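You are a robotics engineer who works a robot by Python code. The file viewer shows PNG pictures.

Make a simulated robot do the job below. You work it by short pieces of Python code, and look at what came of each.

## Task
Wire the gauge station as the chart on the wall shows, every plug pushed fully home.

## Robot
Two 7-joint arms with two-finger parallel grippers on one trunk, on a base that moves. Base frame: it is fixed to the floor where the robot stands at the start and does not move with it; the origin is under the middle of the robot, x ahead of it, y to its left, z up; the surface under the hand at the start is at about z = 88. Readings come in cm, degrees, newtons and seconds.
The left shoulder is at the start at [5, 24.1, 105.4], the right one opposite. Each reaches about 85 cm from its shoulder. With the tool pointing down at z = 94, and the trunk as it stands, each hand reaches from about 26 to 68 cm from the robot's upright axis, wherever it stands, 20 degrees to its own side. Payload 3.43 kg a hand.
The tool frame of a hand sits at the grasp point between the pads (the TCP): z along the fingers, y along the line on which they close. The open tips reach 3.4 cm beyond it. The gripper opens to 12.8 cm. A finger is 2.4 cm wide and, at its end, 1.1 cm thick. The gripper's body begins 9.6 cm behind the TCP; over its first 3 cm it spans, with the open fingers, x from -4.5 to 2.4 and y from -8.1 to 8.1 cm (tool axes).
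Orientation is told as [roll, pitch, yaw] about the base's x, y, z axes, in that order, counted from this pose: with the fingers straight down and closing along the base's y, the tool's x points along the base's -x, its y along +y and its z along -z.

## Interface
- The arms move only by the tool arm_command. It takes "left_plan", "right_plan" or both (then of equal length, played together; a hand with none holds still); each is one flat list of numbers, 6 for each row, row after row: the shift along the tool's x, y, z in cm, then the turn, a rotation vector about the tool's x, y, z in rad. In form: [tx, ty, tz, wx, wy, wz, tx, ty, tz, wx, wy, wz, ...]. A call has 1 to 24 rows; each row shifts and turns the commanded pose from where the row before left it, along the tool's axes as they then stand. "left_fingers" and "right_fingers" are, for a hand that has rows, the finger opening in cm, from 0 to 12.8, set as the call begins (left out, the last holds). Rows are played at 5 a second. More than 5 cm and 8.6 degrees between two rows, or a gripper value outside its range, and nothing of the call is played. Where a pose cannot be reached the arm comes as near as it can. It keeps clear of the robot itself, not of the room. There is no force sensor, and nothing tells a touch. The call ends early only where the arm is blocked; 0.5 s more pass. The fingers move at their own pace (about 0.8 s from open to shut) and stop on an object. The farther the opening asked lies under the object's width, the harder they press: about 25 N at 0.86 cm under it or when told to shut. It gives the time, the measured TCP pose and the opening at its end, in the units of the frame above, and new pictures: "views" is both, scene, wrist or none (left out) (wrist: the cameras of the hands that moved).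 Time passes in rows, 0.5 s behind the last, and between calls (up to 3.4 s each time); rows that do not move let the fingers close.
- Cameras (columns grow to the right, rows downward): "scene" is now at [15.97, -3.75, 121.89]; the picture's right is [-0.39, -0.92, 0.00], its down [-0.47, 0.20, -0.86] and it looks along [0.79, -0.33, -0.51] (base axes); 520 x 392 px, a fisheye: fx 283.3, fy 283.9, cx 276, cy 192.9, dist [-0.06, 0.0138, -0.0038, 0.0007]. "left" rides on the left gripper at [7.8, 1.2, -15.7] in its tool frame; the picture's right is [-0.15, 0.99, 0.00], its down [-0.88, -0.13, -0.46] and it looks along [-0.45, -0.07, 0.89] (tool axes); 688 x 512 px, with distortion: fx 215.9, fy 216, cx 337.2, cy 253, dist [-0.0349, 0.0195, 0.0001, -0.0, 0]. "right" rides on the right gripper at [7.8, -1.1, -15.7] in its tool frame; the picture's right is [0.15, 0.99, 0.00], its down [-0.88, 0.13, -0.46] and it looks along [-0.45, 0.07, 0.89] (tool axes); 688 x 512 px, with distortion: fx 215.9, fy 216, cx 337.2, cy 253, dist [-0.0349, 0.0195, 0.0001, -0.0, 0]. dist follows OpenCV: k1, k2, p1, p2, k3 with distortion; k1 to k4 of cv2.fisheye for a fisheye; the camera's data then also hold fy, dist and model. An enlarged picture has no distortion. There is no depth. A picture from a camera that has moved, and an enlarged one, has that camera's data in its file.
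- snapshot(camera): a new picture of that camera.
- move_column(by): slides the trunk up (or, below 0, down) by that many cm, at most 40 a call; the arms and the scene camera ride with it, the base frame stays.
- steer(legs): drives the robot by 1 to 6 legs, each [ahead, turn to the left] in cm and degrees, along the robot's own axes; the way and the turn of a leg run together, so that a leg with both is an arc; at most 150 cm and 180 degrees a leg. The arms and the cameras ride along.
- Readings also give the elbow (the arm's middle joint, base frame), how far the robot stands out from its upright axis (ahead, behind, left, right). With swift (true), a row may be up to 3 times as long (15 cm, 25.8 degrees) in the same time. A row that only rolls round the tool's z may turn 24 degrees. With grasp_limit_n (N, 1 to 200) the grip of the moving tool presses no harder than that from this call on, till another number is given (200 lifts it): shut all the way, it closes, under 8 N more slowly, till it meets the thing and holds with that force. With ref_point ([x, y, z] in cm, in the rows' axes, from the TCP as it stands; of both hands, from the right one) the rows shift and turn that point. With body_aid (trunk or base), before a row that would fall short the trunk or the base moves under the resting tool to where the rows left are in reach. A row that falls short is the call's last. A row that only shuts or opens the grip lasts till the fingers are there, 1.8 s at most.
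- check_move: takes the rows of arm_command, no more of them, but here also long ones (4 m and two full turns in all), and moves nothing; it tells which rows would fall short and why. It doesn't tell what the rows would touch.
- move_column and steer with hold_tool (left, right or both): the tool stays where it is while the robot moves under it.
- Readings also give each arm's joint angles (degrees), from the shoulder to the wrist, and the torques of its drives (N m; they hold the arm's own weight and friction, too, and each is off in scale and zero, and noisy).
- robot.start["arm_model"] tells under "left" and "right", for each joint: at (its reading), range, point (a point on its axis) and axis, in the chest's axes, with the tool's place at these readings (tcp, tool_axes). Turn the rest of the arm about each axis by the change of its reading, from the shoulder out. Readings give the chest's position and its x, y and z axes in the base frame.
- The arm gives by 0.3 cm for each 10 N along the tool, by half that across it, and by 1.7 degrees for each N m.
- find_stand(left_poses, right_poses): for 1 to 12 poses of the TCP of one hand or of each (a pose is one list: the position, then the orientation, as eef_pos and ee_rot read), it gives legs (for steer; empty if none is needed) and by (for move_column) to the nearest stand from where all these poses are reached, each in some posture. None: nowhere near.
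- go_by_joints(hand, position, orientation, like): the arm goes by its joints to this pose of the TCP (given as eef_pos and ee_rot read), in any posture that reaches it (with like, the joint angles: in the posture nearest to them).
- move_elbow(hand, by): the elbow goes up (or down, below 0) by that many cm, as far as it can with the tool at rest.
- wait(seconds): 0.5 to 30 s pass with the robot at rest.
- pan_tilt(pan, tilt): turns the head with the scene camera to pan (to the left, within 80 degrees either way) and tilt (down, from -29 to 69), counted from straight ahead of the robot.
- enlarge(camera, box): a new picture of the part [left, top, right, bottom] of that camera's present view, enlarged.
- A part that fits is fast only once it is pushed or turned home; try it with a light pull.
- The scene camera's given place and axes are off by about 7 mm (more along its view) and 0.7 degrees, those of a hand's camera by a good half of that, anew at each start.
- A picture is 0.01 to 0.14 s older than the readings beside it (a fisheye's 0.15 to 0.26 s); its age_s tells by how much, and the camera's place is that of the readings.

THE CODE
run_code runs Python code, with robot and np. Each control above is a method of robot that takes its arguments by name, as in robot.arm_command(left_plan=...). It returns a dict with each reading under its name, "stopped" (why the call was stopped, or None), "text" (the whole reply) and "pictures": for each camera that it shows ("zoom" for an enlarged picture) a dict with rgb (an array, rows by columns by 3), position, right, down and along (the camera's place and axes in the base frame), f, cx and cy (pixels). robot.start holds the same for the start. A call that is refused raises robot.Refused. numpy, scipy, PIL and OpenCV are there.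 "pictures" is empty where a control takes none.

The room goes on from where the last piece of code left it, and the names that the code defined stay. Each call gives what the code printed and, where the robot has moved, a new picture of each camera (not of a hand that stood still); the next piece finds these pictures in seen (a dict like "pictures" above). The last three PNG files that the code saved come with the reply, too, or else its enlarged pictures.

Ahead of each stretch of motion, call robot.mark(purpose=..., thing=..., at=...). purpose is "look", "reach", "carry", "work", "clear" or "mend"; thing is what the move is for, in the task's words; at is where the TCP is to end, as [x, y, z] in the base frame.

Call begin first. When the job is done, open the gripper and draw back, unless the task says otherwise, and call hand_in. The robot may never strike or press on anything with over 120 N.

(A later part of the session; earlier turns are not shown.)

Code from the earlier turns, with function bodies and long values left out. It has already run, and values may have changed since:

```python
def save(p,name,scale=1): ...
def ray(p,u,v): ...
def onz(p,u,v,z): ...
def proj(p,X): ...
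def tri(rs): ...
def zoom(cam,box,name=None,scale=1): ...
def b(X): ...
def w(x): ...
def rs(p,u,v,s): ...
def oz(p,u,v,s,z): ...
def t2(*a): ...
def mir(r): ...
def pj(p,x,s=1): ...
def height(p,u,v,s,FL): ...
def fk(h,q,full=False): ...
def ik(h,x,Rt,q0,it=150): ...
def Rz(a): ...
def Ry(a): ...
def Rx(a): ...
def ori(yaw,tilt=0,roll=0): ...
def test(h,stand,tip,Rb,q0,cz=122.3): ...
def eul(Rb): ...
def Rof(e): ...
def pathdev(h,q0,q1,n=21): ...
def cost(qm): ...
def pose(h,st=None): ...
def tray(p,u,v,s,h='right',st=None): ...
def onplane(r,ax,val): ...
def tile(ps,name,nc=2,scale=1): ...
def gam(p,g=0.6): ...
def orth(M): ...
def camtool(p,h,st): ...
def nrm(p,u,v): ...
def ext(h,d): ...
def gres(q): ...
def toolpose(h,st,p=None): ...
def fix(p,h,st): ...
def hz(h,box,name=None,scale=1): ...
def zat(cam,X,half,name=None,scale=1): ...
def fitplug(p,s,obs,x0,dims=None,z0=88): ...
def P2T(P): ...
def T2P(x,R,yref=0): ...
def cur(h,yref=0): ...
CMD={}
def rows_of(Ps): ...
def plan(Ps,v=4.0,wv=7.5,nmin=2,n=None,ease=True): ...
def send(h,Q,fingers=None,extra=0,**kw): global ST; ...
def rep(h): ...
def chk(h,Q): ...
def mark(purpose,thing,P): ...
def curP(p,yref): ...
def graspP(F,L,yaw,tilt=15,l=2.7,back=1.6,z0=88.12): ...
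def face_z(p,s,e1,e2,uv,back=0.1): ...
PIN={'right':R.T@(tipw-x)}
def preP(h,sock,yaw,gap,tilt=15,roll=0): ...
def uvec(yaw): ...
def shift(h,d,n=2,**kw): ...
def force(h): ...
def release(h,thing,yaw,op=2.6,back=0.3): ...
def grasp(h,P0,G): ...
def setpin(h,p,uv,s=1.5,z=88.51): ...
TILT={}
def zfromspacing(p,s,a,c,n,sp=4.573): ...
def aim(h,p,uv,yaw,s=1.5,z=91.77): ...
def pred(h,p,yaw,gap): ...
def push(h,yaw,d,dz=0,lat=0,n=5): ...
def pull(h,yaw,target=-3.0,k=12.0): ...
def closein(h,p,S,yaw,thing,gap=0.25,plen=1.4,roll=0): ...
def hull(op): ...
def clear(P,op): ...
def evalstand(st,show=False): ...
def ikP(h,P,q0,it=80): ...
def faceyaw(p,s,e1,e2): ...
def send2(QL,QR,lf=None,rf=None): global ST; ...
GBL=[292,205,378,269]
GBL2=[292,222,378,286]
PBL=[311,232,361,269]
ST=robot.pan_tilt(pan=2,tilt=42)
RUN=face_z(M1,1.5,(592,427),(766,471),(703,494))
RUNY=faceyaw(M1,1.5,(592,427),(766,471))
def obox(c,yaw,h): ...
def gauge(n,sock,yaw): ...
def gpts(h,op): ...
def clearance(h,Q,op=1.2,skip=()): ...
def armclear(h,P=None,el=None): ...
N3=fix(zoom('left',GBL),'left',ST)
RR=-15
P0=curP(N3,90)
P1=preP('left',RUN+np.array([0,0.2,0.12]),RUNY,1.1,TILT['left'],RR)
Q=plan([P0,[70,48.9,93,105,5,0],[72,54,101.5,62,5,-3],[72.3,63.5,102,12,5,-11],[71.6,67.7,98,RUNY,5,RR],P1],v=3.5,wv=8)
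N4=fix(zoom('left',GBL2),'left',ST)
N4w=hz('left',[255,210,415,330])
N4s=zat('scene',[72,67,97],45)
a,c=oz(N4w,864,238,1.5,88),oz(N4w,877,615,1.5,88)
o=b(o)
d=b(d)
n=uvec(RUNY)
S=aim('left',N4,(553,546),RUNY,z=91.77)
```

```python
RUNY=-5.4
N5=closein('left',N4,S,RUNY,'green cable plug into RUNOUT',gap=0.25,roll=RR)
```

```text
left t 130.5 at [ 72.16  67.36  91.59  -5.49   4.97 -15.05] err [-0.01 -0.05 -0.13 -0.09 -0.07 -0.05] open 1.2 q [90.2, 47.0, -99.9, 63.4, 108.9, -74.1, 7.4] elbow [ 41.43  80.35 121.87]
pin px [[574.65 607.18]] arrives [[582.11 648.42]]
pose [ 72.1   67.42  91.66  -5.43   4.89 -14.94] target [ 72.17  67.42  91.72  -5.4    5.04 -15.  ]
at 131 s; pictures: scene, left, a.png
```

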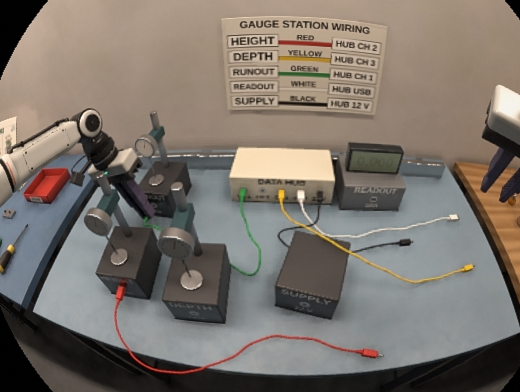

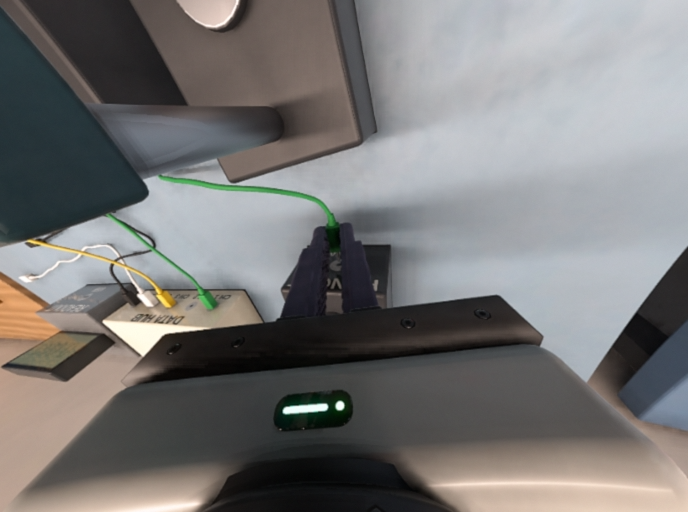

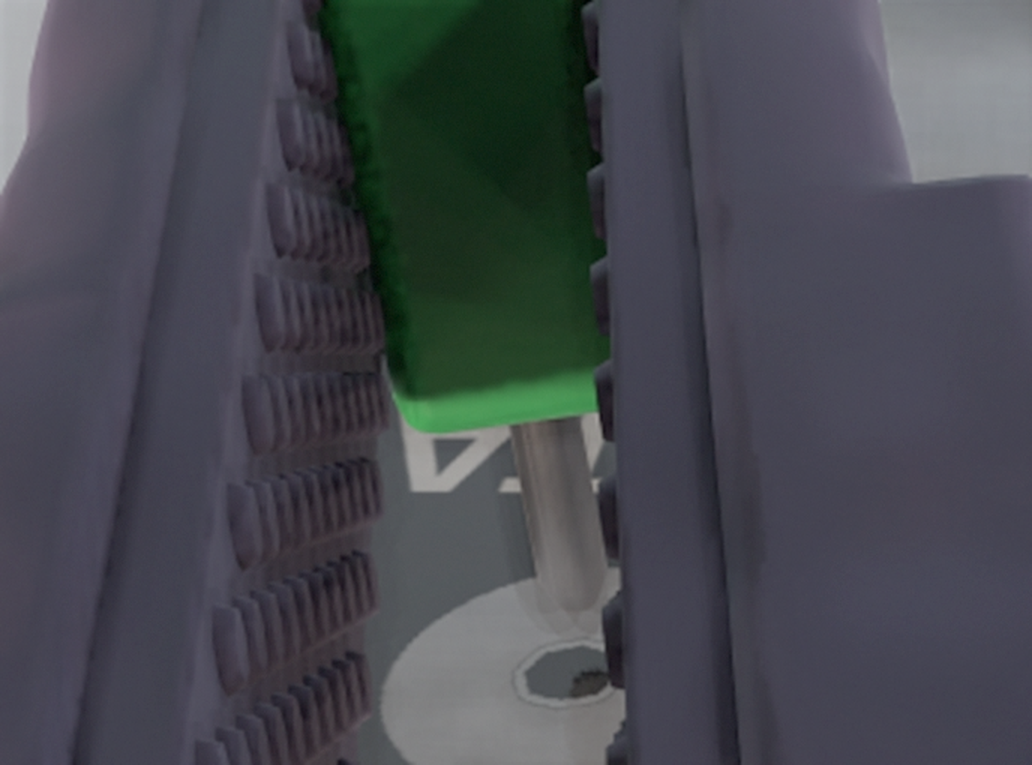

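```python
S=aim('left',N5,(570,674),RUNY,z=91.78)
x,R=N5['tool']; d=S-(x+R@PIN['left']); u=uvec(RUNY)
push('left',RUNY,2.6,dz=float(d[2])*0.9,lat=float(d@np.array([-u[1],u[0],0])))
N6=fix(zoom('left',PBL),'left',ST); save(gam(N6,.6),'a.png',1.5)
N6s=zat('scene',[74,67,92],25); save(gam(N6s,.7),'b.png',1.5)
```

```text
socket [75.32 67.05 91.78] pin [74.98 67.14 91.7 ] gap 0.35 lat -0.06 dz 0.08 pose [ 72.1   67.42  91.66  -5.43   4.89 -14.94]
left t 132.0 at [ 73.29  67.32  91.52  -5.7    2.69 -14.98] err [-1.46  0.2  -0.27 -0.3  -2.35  0.02] open 1.21 q [88.9, 41.0, -98.8, 52.9, 110.1, -78.3, 3.1] elbow [ 43.5   77.92 121.46]
force [25.37 -1.13  0.87]
at 132 s; pictures: scene, left, a.png, b.png
```

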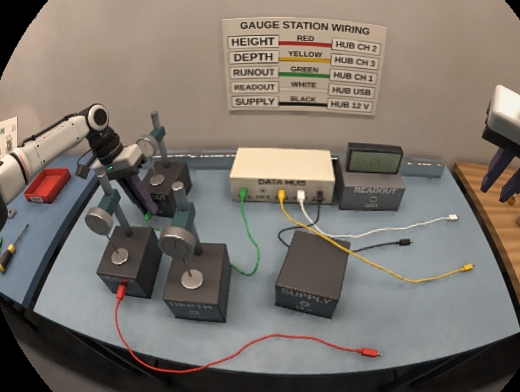

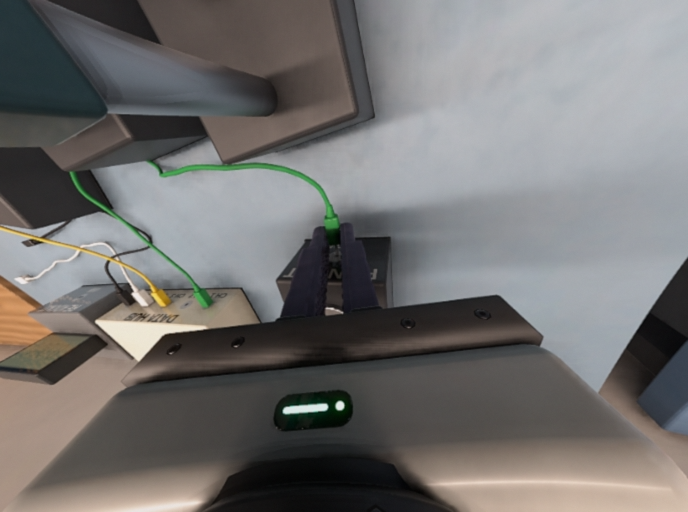

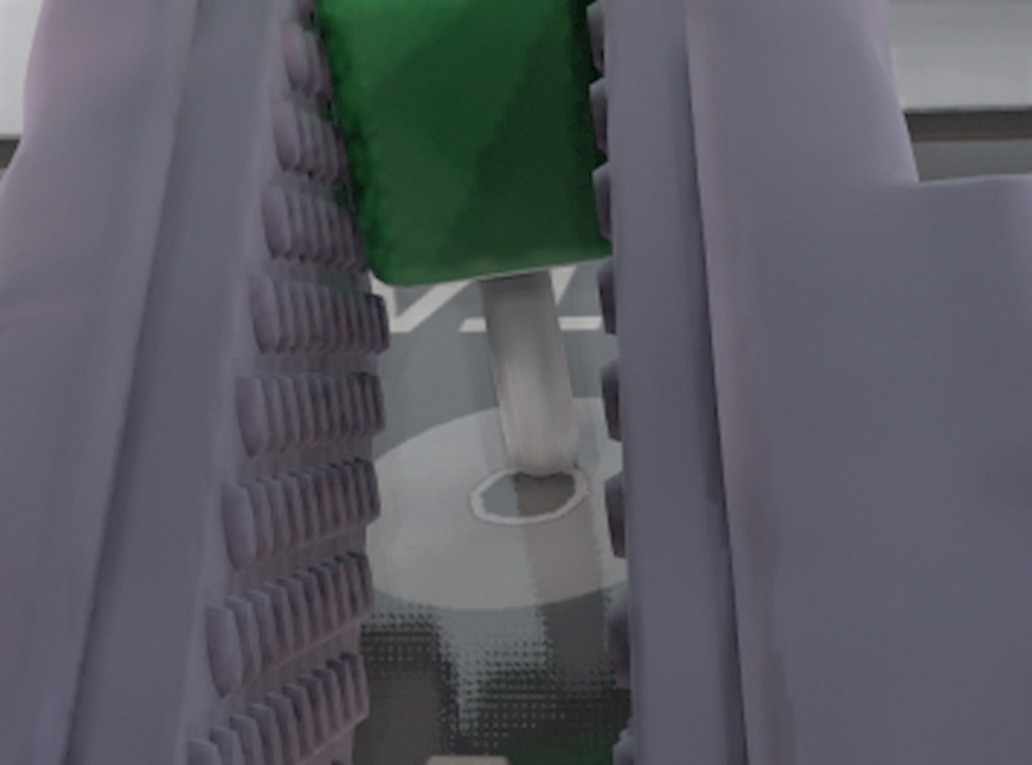

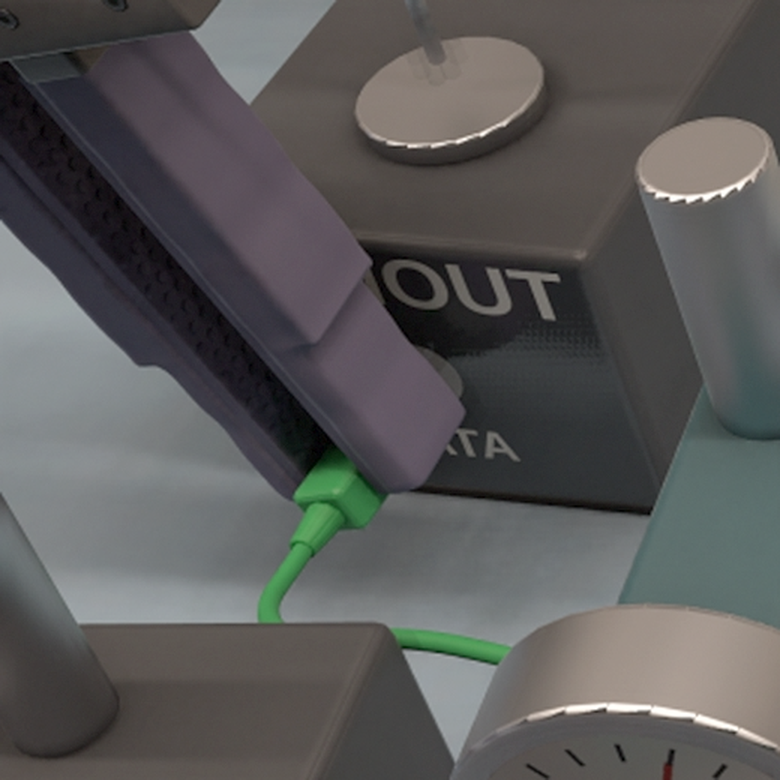

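```python
P=CMD['left']+np.r_[-1.65*uvec(RUNY),0,0,0]
mark('mend','green cable plug into RUNOUT',P)
shift('left',-1.65*uvec(RUNY),3); print(force('left'))
N7=fix(zoom('left',PBL),'left',ST); save(gam(N7,.6),'a.png',1.5)
N7g=fix(zoom('left',GBL),'left',ST); save(gam(N7g,.6),'b.png',1.5)
N7s=zat('scene',[74,67,92],25); save(gam(N7s,.7),'c.png',1.5); print(curP(N7,0))
```

```text
left t 133.0 at [ 73.04  67.22  91.47  -5.61   5.07 -14.94] err [-0.07 -0.05 -0.32 -0.21  0.03  0.06] open 1.2 q [89.3, 45.3, -98.6, 60.3, 108.5, -74.8, 6.3] elbow [ 41.95  79.55 121.53]
[-0.19 -1.25  0.33]
[ 73.03  67.27  91.57  -5.55   5.02 -14.88]
at 133 s; pictures: scene, left, a.png, b.png, c.png
```

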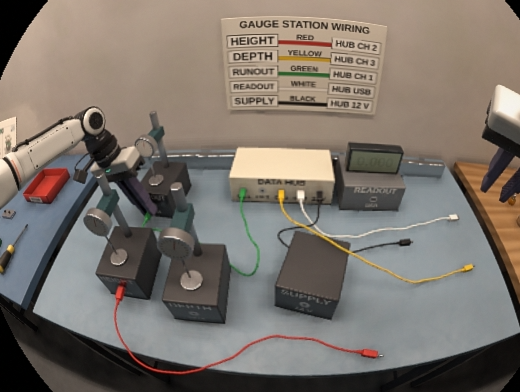

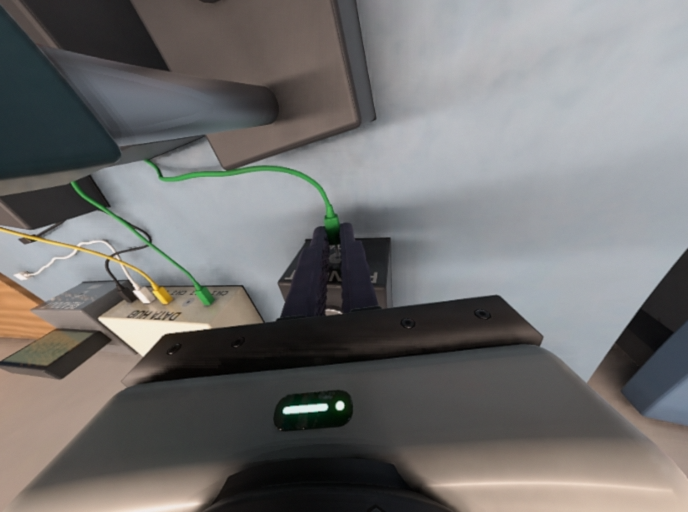

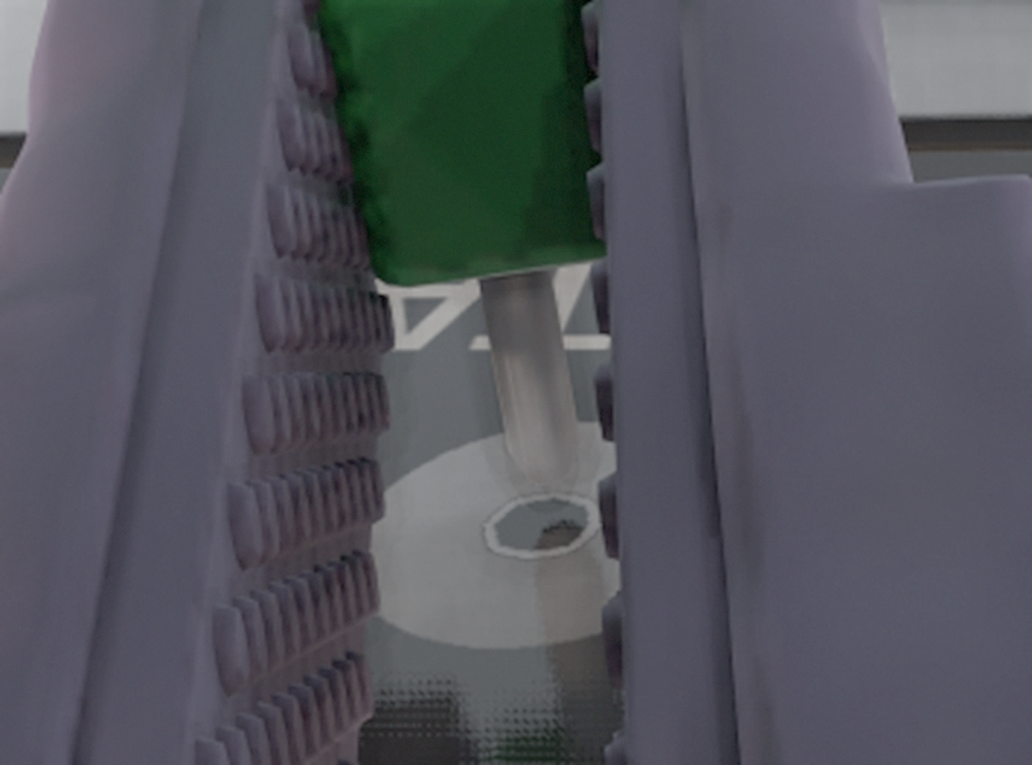

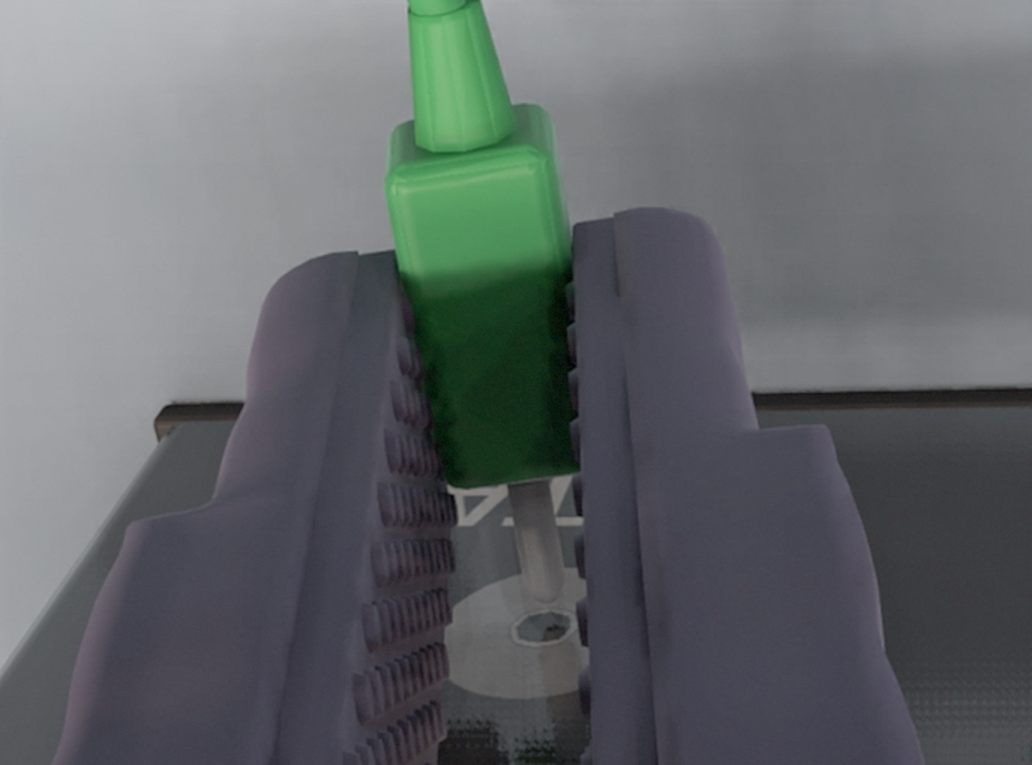

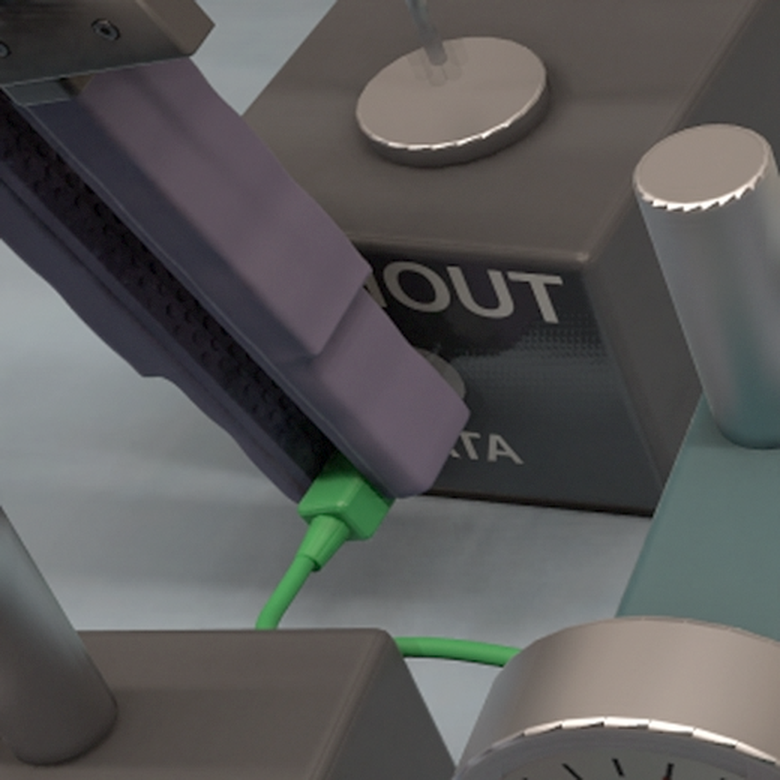

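```python
shift('left',np.array([0,0,0.2]),1)
N8=fix(zoom('left',PBL),'left',ST); save(gam(N8,.6),'a.png',1.5); print(curP(N8,0),curP(N6,0))
```

```text
left t 133.5 at [ 73.01  67.42  91.71  -5.58   4.97 -14.95] err [-0.1   0.15 -0.28 -0.18 -0.07  0.05] open 1.2 q [89.5, 45.2, -98.5, 60.2, 108.5, -75.2, 6.3] elbow [ 41.82  79.88 121.55]
[ 72.97  67.36  91.77  -5.5    4.96 -14.91] [ 73.3   67.33  91.51  -5.59   2.64 -14.94]
at 134 s; pictures: scene, a.png
```

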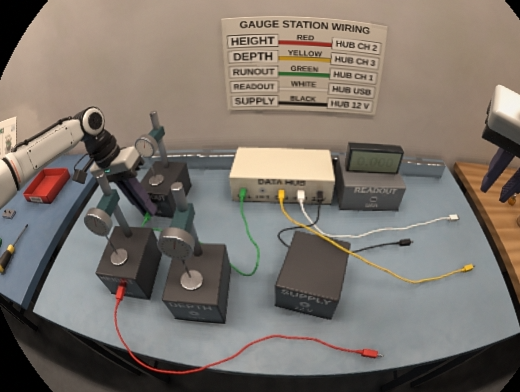

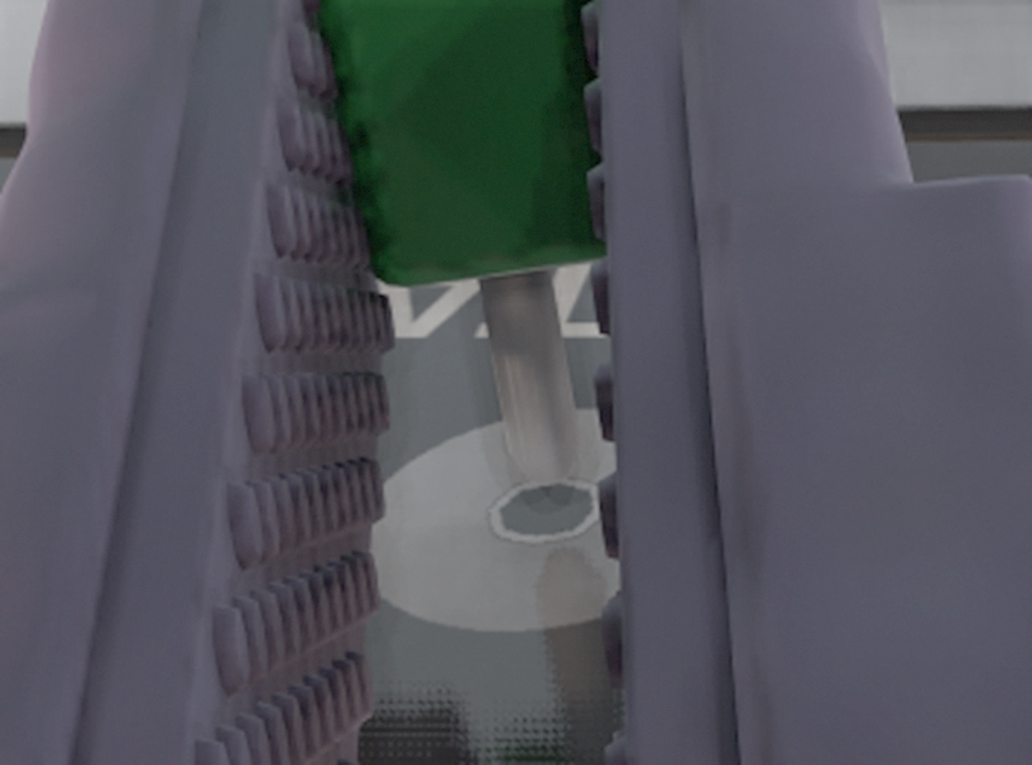

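```python
mark('work','green cable plug into RUNOUT',CMD['left']+np.r_[1.0*uvec(RUNY),0,0,0])
push('left',RUNY,1.15,dz=0.03,lat=-0.03,n=3)
N9=fix(zoom('left',PBL),'left',ST); save(gam(N9,.6),'a.png',1.5); print(curP(N9,0))
N9s=zat('scene',[74,67,92],25); save(gam(N9s,.7),'c.png',1.5)
```

```text
left t 134.6 at [ 73.94  67.25  91.78  -5.5    4.66 -14.95] err [-0.31  0.12 -0.24 -0.1  -0.38  0.05] open 1.2 q [89.0, 42.5, -98.0, 55.6, 109.0, -76.4, 4.5] elbow [ 43.19  78.69 121.96]
force [ 3.54 -1.74  0.68]
[ 73.95  67.23  91.75  -5.47   4.62 -14.97]
at 135 s; pictures: scene, left, a.png, c.png
```

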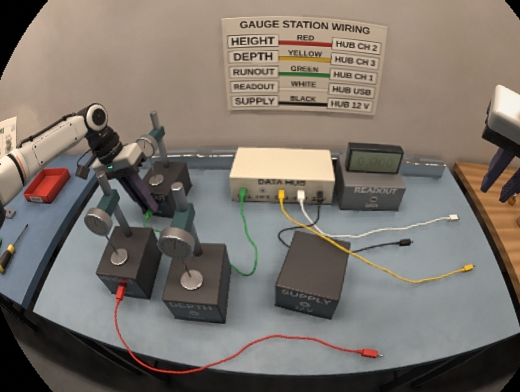

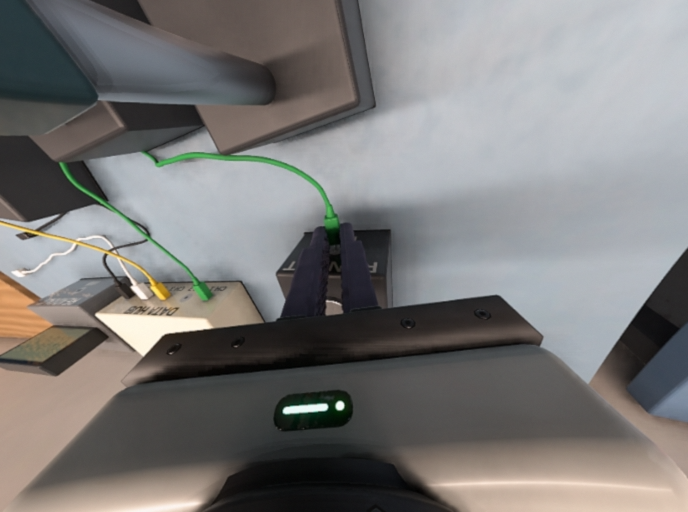

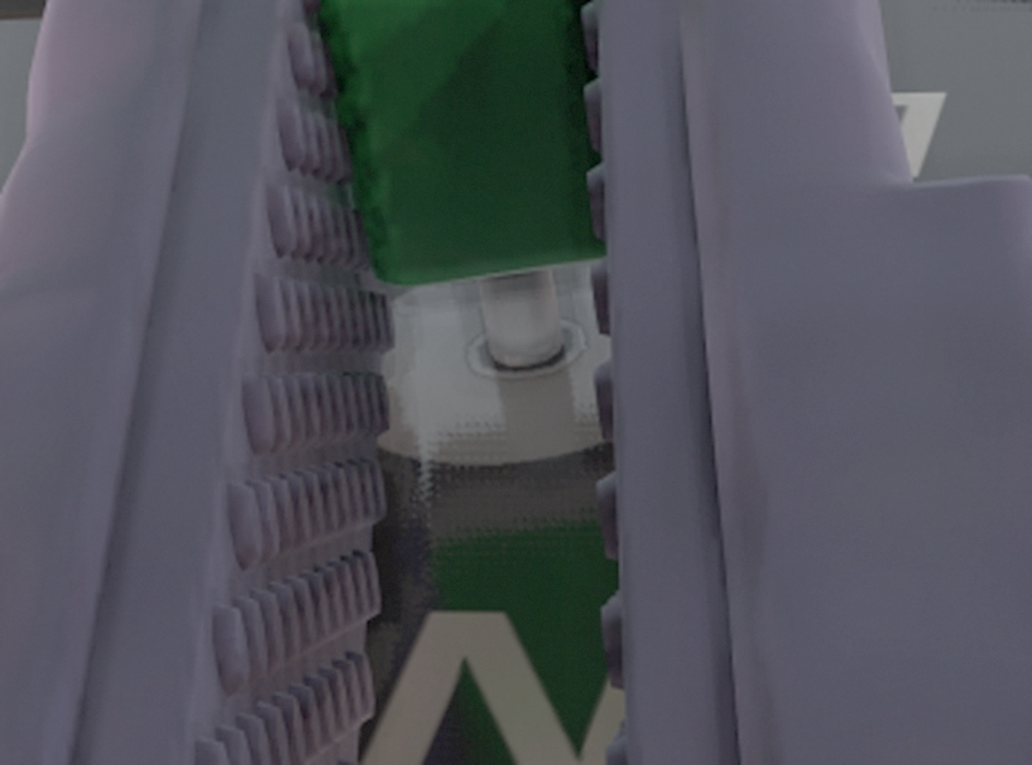

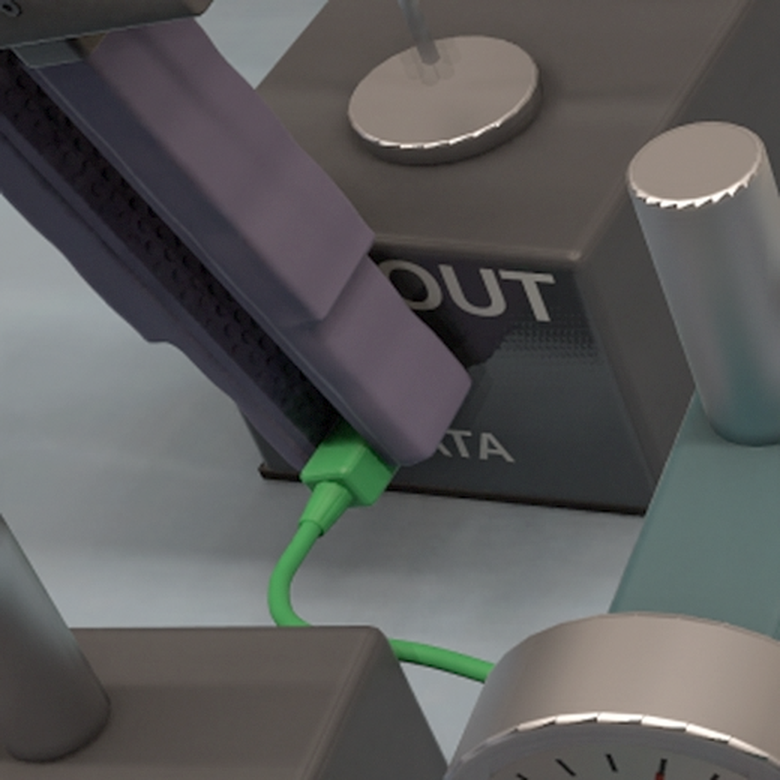

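```python
shift('left',0.3*uvec(RUNY),1); print(force('left'))
N10=fix(zoom('left',PBL),'left',ST); print(curP(N10,0))
f=force('left')@uvec(RUNY)
P=CMD['left']; P1=P+np.r_[-uvec(RUNY)*max(0,f-3.0)/16,0,0,0]; P2=P+np.r_[-uvec(RUNY)*(f/16+1.0),0,0,0]
mark('mend','green cable plug into RUNOUT',P2)
send('left',np.array([P,P1]),fingers=1.7)
send('left',np.array([P1,(P1+P2)/2,P2]))
N11=fix(zoom('left',GBL),'left',ST); tile([gam(N10,.6),gam(N11,.6)],'a.png',2); print(curP(N11,0))
N11s=zat('scene',[74,67,92],25); save(gam(N11s,.7),'c.png',1.5)
```

```text
left t 135.0 at [ 74.08  67.11  91.69  -5.62   4.35 -14.96] err [-0.47  0.01 -0.32 -0.22 -0.69  0.04] open 1.2 q [88.9, 41.8, -97.9, 54.4, 109.1, -76.9, 4.2] elbow [ 43.25  78.18 121.84]
[ 6.71 -1.88  0.86]
[ 74.07  67.21  91.74  -5.48   4.27 -14.93]
left t 135.8 at [ 74.09  67.06  91.74  -5.61   4.56 -15.35] err [-0.22 -0.06 -0.28 -0.21 -0.48 -0.35] open 1.7 q [88.8, 42.0, -97.6, 54.5, 109.3, -76.8, 4.0] elbow [ 43.07  78.47 121.35]
left t 136.6 at [ 72.98  67.33  91.76  -5.73   4.98 -15.44] err [-0.15  0.09 -0.26 -0.33 -0.06 -0.44] open 1.67 q [88.9, 45.2, -97.5, 60.0, 108.3, -75.6, 6.1] elbow [ 41.99  79.87 121.63]
[ 72.95  67.31  91.78  -5.58   4.89 -15.32]
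at 137 s; pictures: scene, left, a.png, c.png
```

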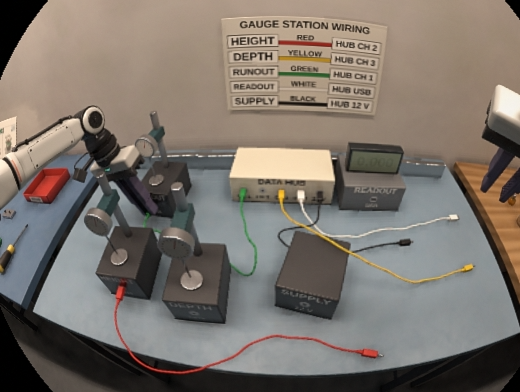

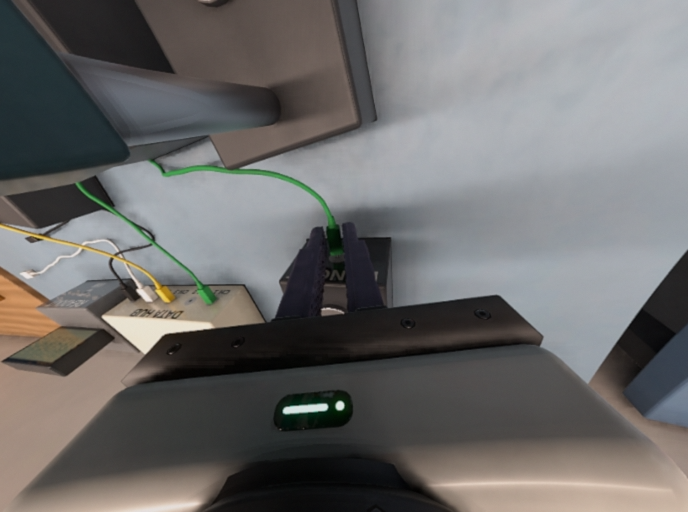

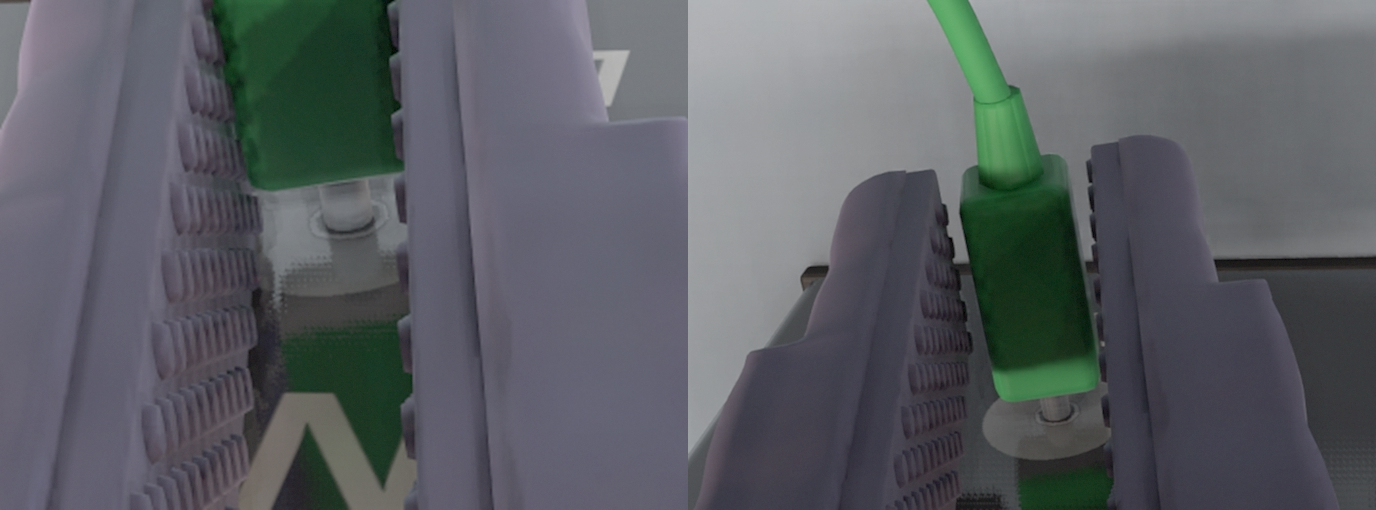

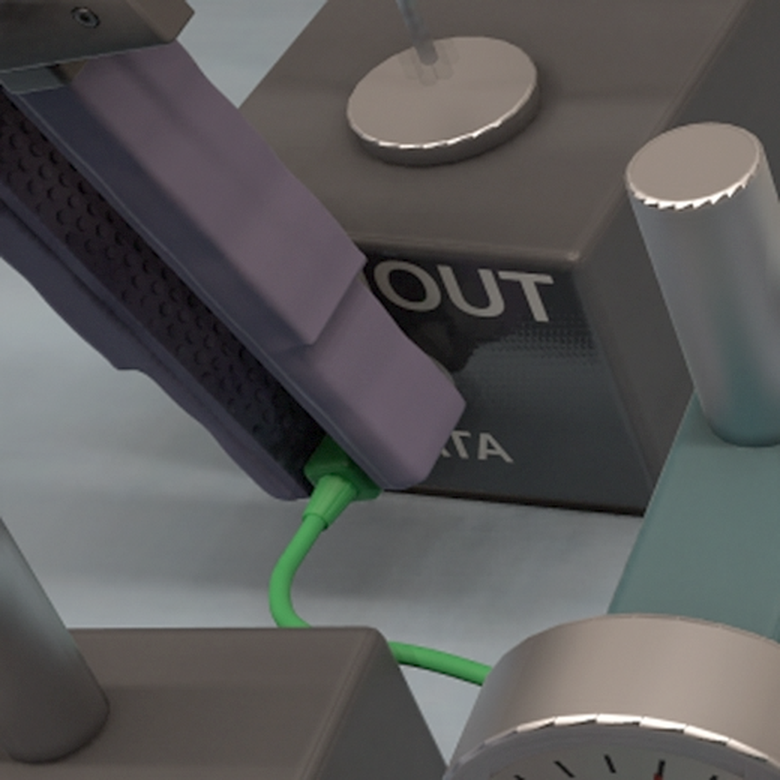

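```python
P=CMD['left']; P1=P+np.array([0,0,-0.15,0,0,0])
mark('work','green cable plug into RUNOUT',P1+np.r_[0.6*uvec(RUNY),0,0,0])
send('left',np.array([P,P1,P1,P1]),fingers=0)
push('left',RUNY,1.4,n=4)
N12=fix(zoom('left',PBL),'left',ST); save(gam(N12,.6),'a.png',1.5); print(curP(N12,0))
N12s=zat('scene',[74,67,92],25); save(gam(N12s,.7),'c.png',1.5)
```

```text
left t 137.3 at [ 73.01  67.33  91.63  -5.72   4.98 -15.34] err [-0.12  0.09 -0.23 -0.32 -0.06 -0.34] open 1.19 q [88.8, 45.2, -97.5, 60.0, 108.3, -75.5, 6.1] elbow [ 41.99  79.87 121.63]
left t 138.4 at [ 73.53  67.2   91.67  -5.7    3.74 -15.47] err [-0.99  0.09 -0.2  -0.3  -1.31 -0.47] open 1.18 q [88.3, 41.9, -97.0, 54.0, 109.1, -77.9, 3.5] elbow [ 43.34  78.44 121.08]
force [15.3  -0.47  0.74]
[ 73.5   67.23  91.73  -5.54   3.63 -15.45]
at 138 s; pictures: scene, left, a.png, c.png
```

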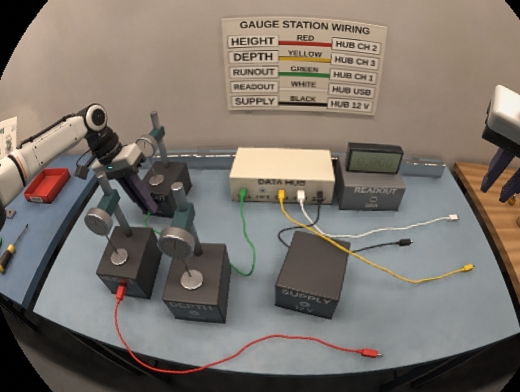

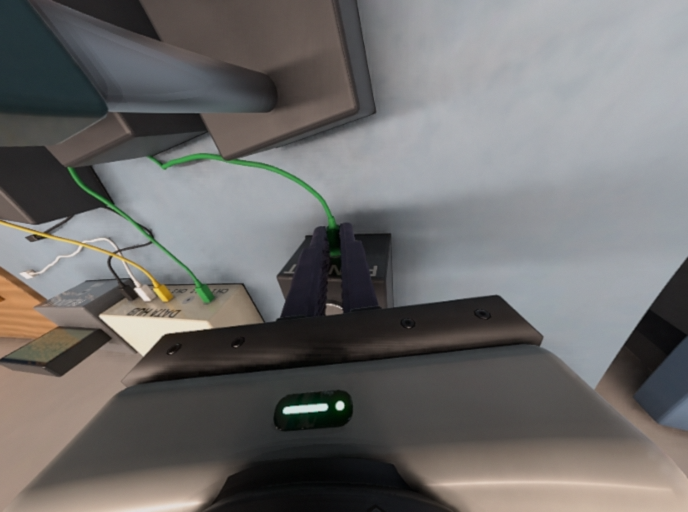

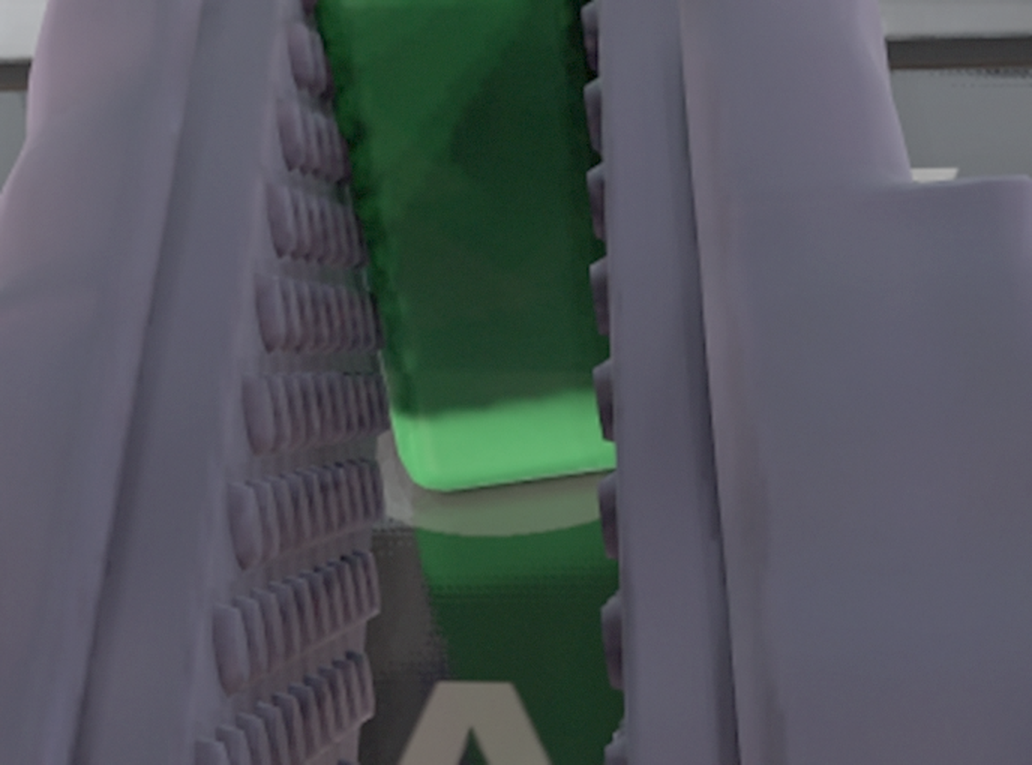

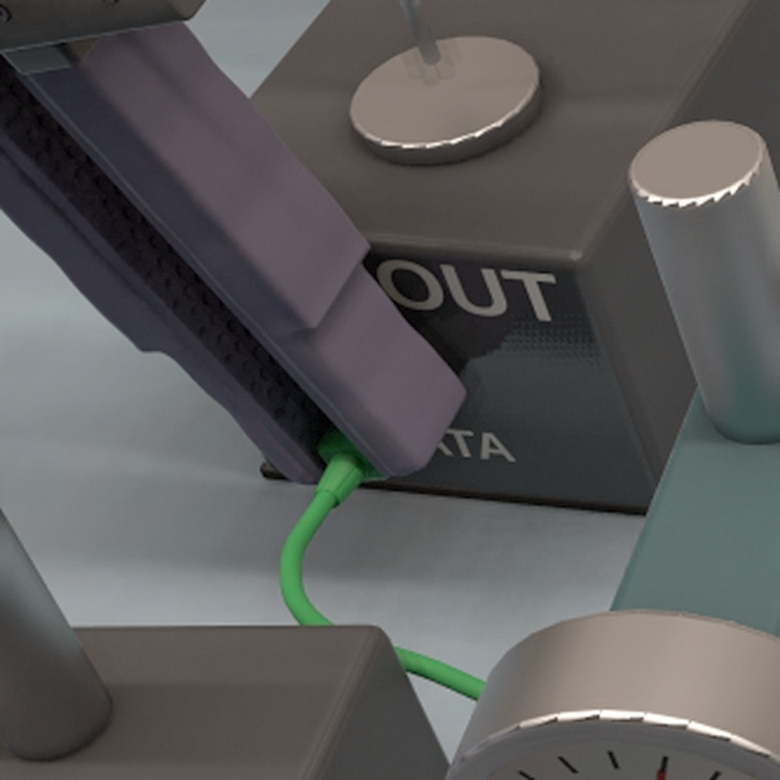

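```python
pull('left',RUNY,target=-3,k=16.5)
N13=fix(zoom('left',PBL),'left',ST); tile([gam(N12,.6),gam(N13,.6)],'a.png',2)
O1=zoom('scene',[345,328,395,378],'b.png',1.5)
O2=hz('right',[270,120,420,230],'c.png',1.5)
```

```text
left t 139.2 at [ 73.63  67.1   91.67  -5.54   5.08 -15.24] err [ 0.21 -0.11 -0.2  -0.14  0.04 -0.24] open 1.18 q [89.5, 44.2, -99.1, 58.5, 109.5, -74.8, 5.4] elbow [ 42.52  79.54 121.65]
force [-2.64 -1.78  0.32]
at 139 s; pictures: scene, a.png, b.png, c.png
```

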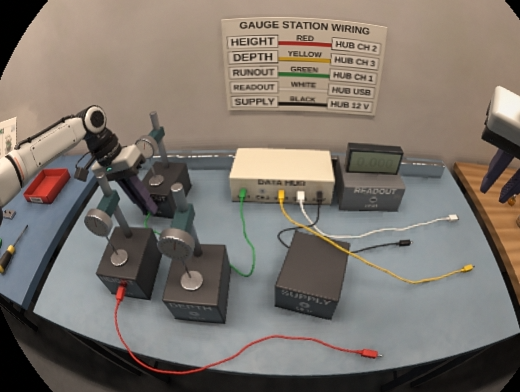

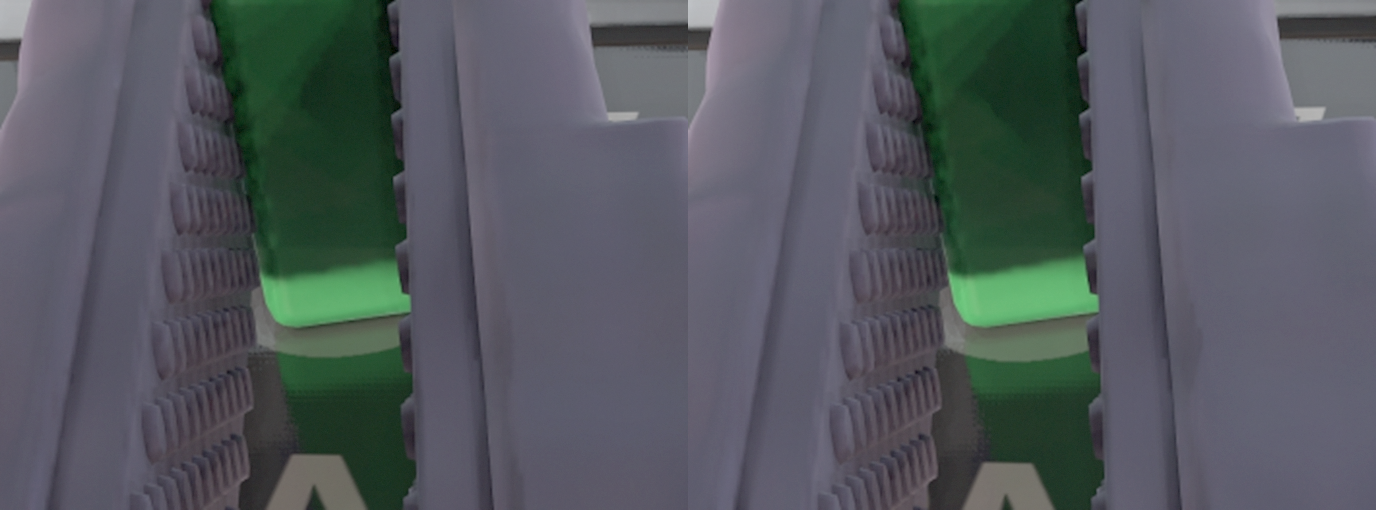

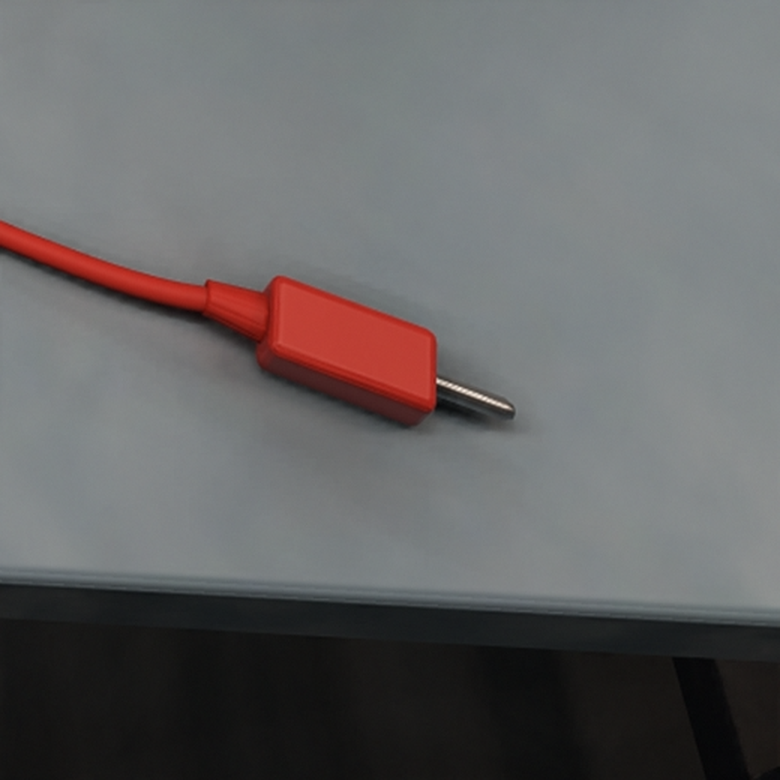

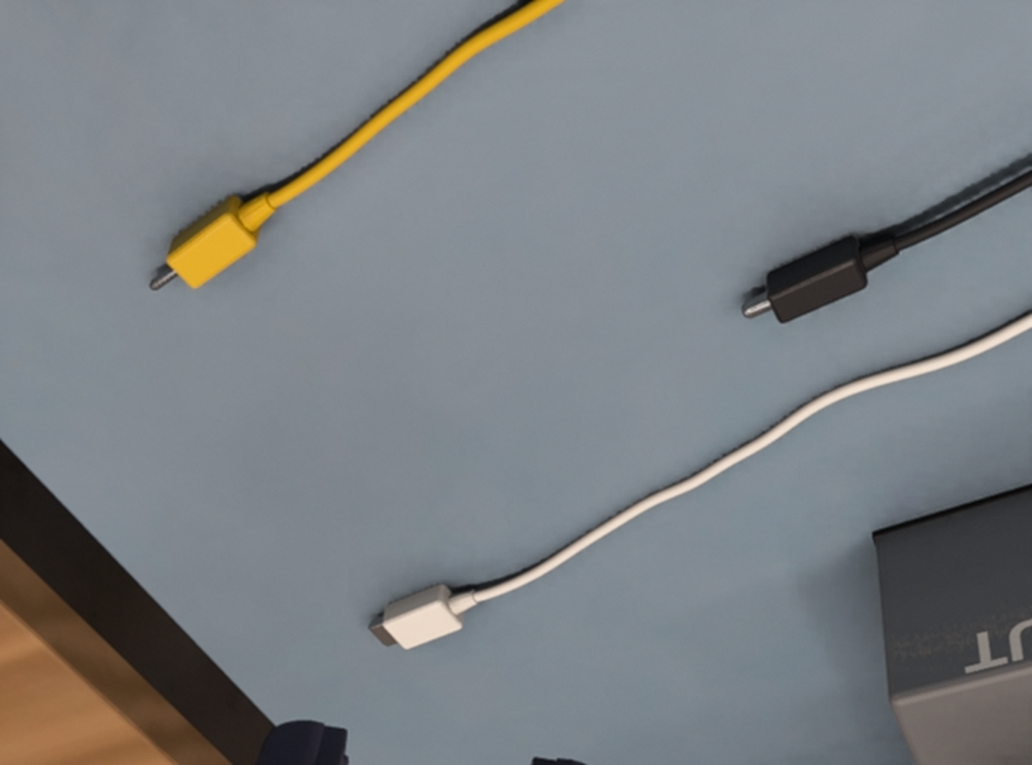

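```python
r2,e=fitplug(O1,1.5,[(-1,1,1,(276,275)),(1,1,1,(438,333)),(1,-1,1,(434,413)),(-1,-1,1,(268,349)),(1,-1,0,(413,428)),(-1,-1,0,(257,366)),('pin',(516,411)),('rel',(206,297))],[43,22,-100,2.7,1.2,1,1.4]); print(r2,e)
y1,e=fitplug(O2,1.5,[(-1,1,1,(258,244)),(1,1,1,(194,290)),(1,-1,1,(166,260)),(-1,-1,1,(231,213)),(-1,-1,0,(235,195)),('pin',(151,289)),('rel',(272,201))],[60,-9,-80,2.7,1.2,1,1.4]); print('yel1',y1,e)
G=graspP(r2[0]+0.5,r2[1]+0.2,r2[2]); PG=G+np.array([0,0,4,0,0,0])
P=CMD['left']+np.r_[0.2*uvec(RUNY),0,0,0]
WP=[P,P+np.array([-0.5,0.8,3.2,0,0,0]),[72,66.5,101.5,-5,5,-10],[72,54,104,-20,6,-3],[66,38,104,-50,8,0],[52,27,100.5,-85,13,0],[G[0]+1,G[1]+0.5,95.5,G[3]+2,15,0],PG]
Q=plan(WP,v=4.3,wv=8); chk('left',Q); clearance('left',Q,2.6)
```

```text
[  42.77   19.37 -106.75    2.7     1.21    1.06    1.46] 3.2
yel1 [ 59.8   -9.05 -81.97   2.77   1.19   0.9    1.44] 0.7
19 rows: every row is in reach
  clear runbox (0.7, [74.0, 67.0, 92.0, -5.0, 5.0, -15.0])
  clear rundial (2.3, [74.0, 67.0, 92.0, -5.0, 5.0, -15.0])
  clear heicol (2.9, [74.0, 67.0, 92.0, -5.0, 5.0, -15.0])
  clear heiclamp (3.1, [74.0, 67.0, 92.0, -5.0, 5.0, -15.0])
at 139 s; pictures: scene
```

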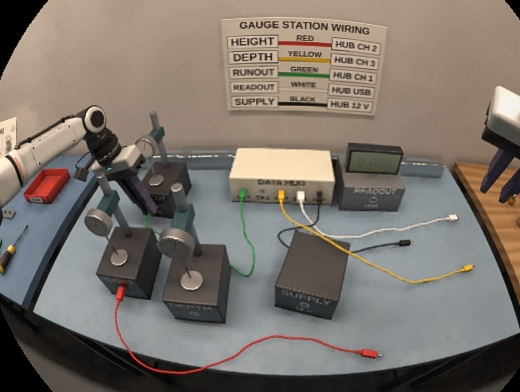

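```python
release('left','green cable plug in RUNOUT',RUNY,2.6,0.2)
mark('reach','red cable plug',G); send('left',Q); armclear('left')
O3=zat('left',[G[0],G[1],88.5],35,'a.png',1.5)
O3s=zat('scene',[74,67,92],25); save(gam(O3s,.7),'b.png',1.5)
```

```text
left t 139.8 at [ 73.59  67.11  91.66  -5.44   5.08 -15.24] err [-0.03 -0.08 -0.21 -0.04  0.04 -0.24] open 2.61 q [89.4, 44.1, -99.0, 58.3, 109.5, -74.8, 5.3] elbow [ 42.52  79.54 121.65]
left t 144.1 at [  42.99   19.93   92.39 -107.08   15.4    -0.29] err [-0.36  0.13 -0.03 -0.33  0.4  -0.29] open 2.61 q [91.8, -2.1, -98.6, 101.7, 91.3, -65.9, -4.4] elbow [ 50.07  56.17 123.18]
  arm clear {} wrist [ 45.22  26.75 118.42] elbow [ 50.07  56.17 123.18]
at 144 s; pictures: scene, left, a.png, b.png
```

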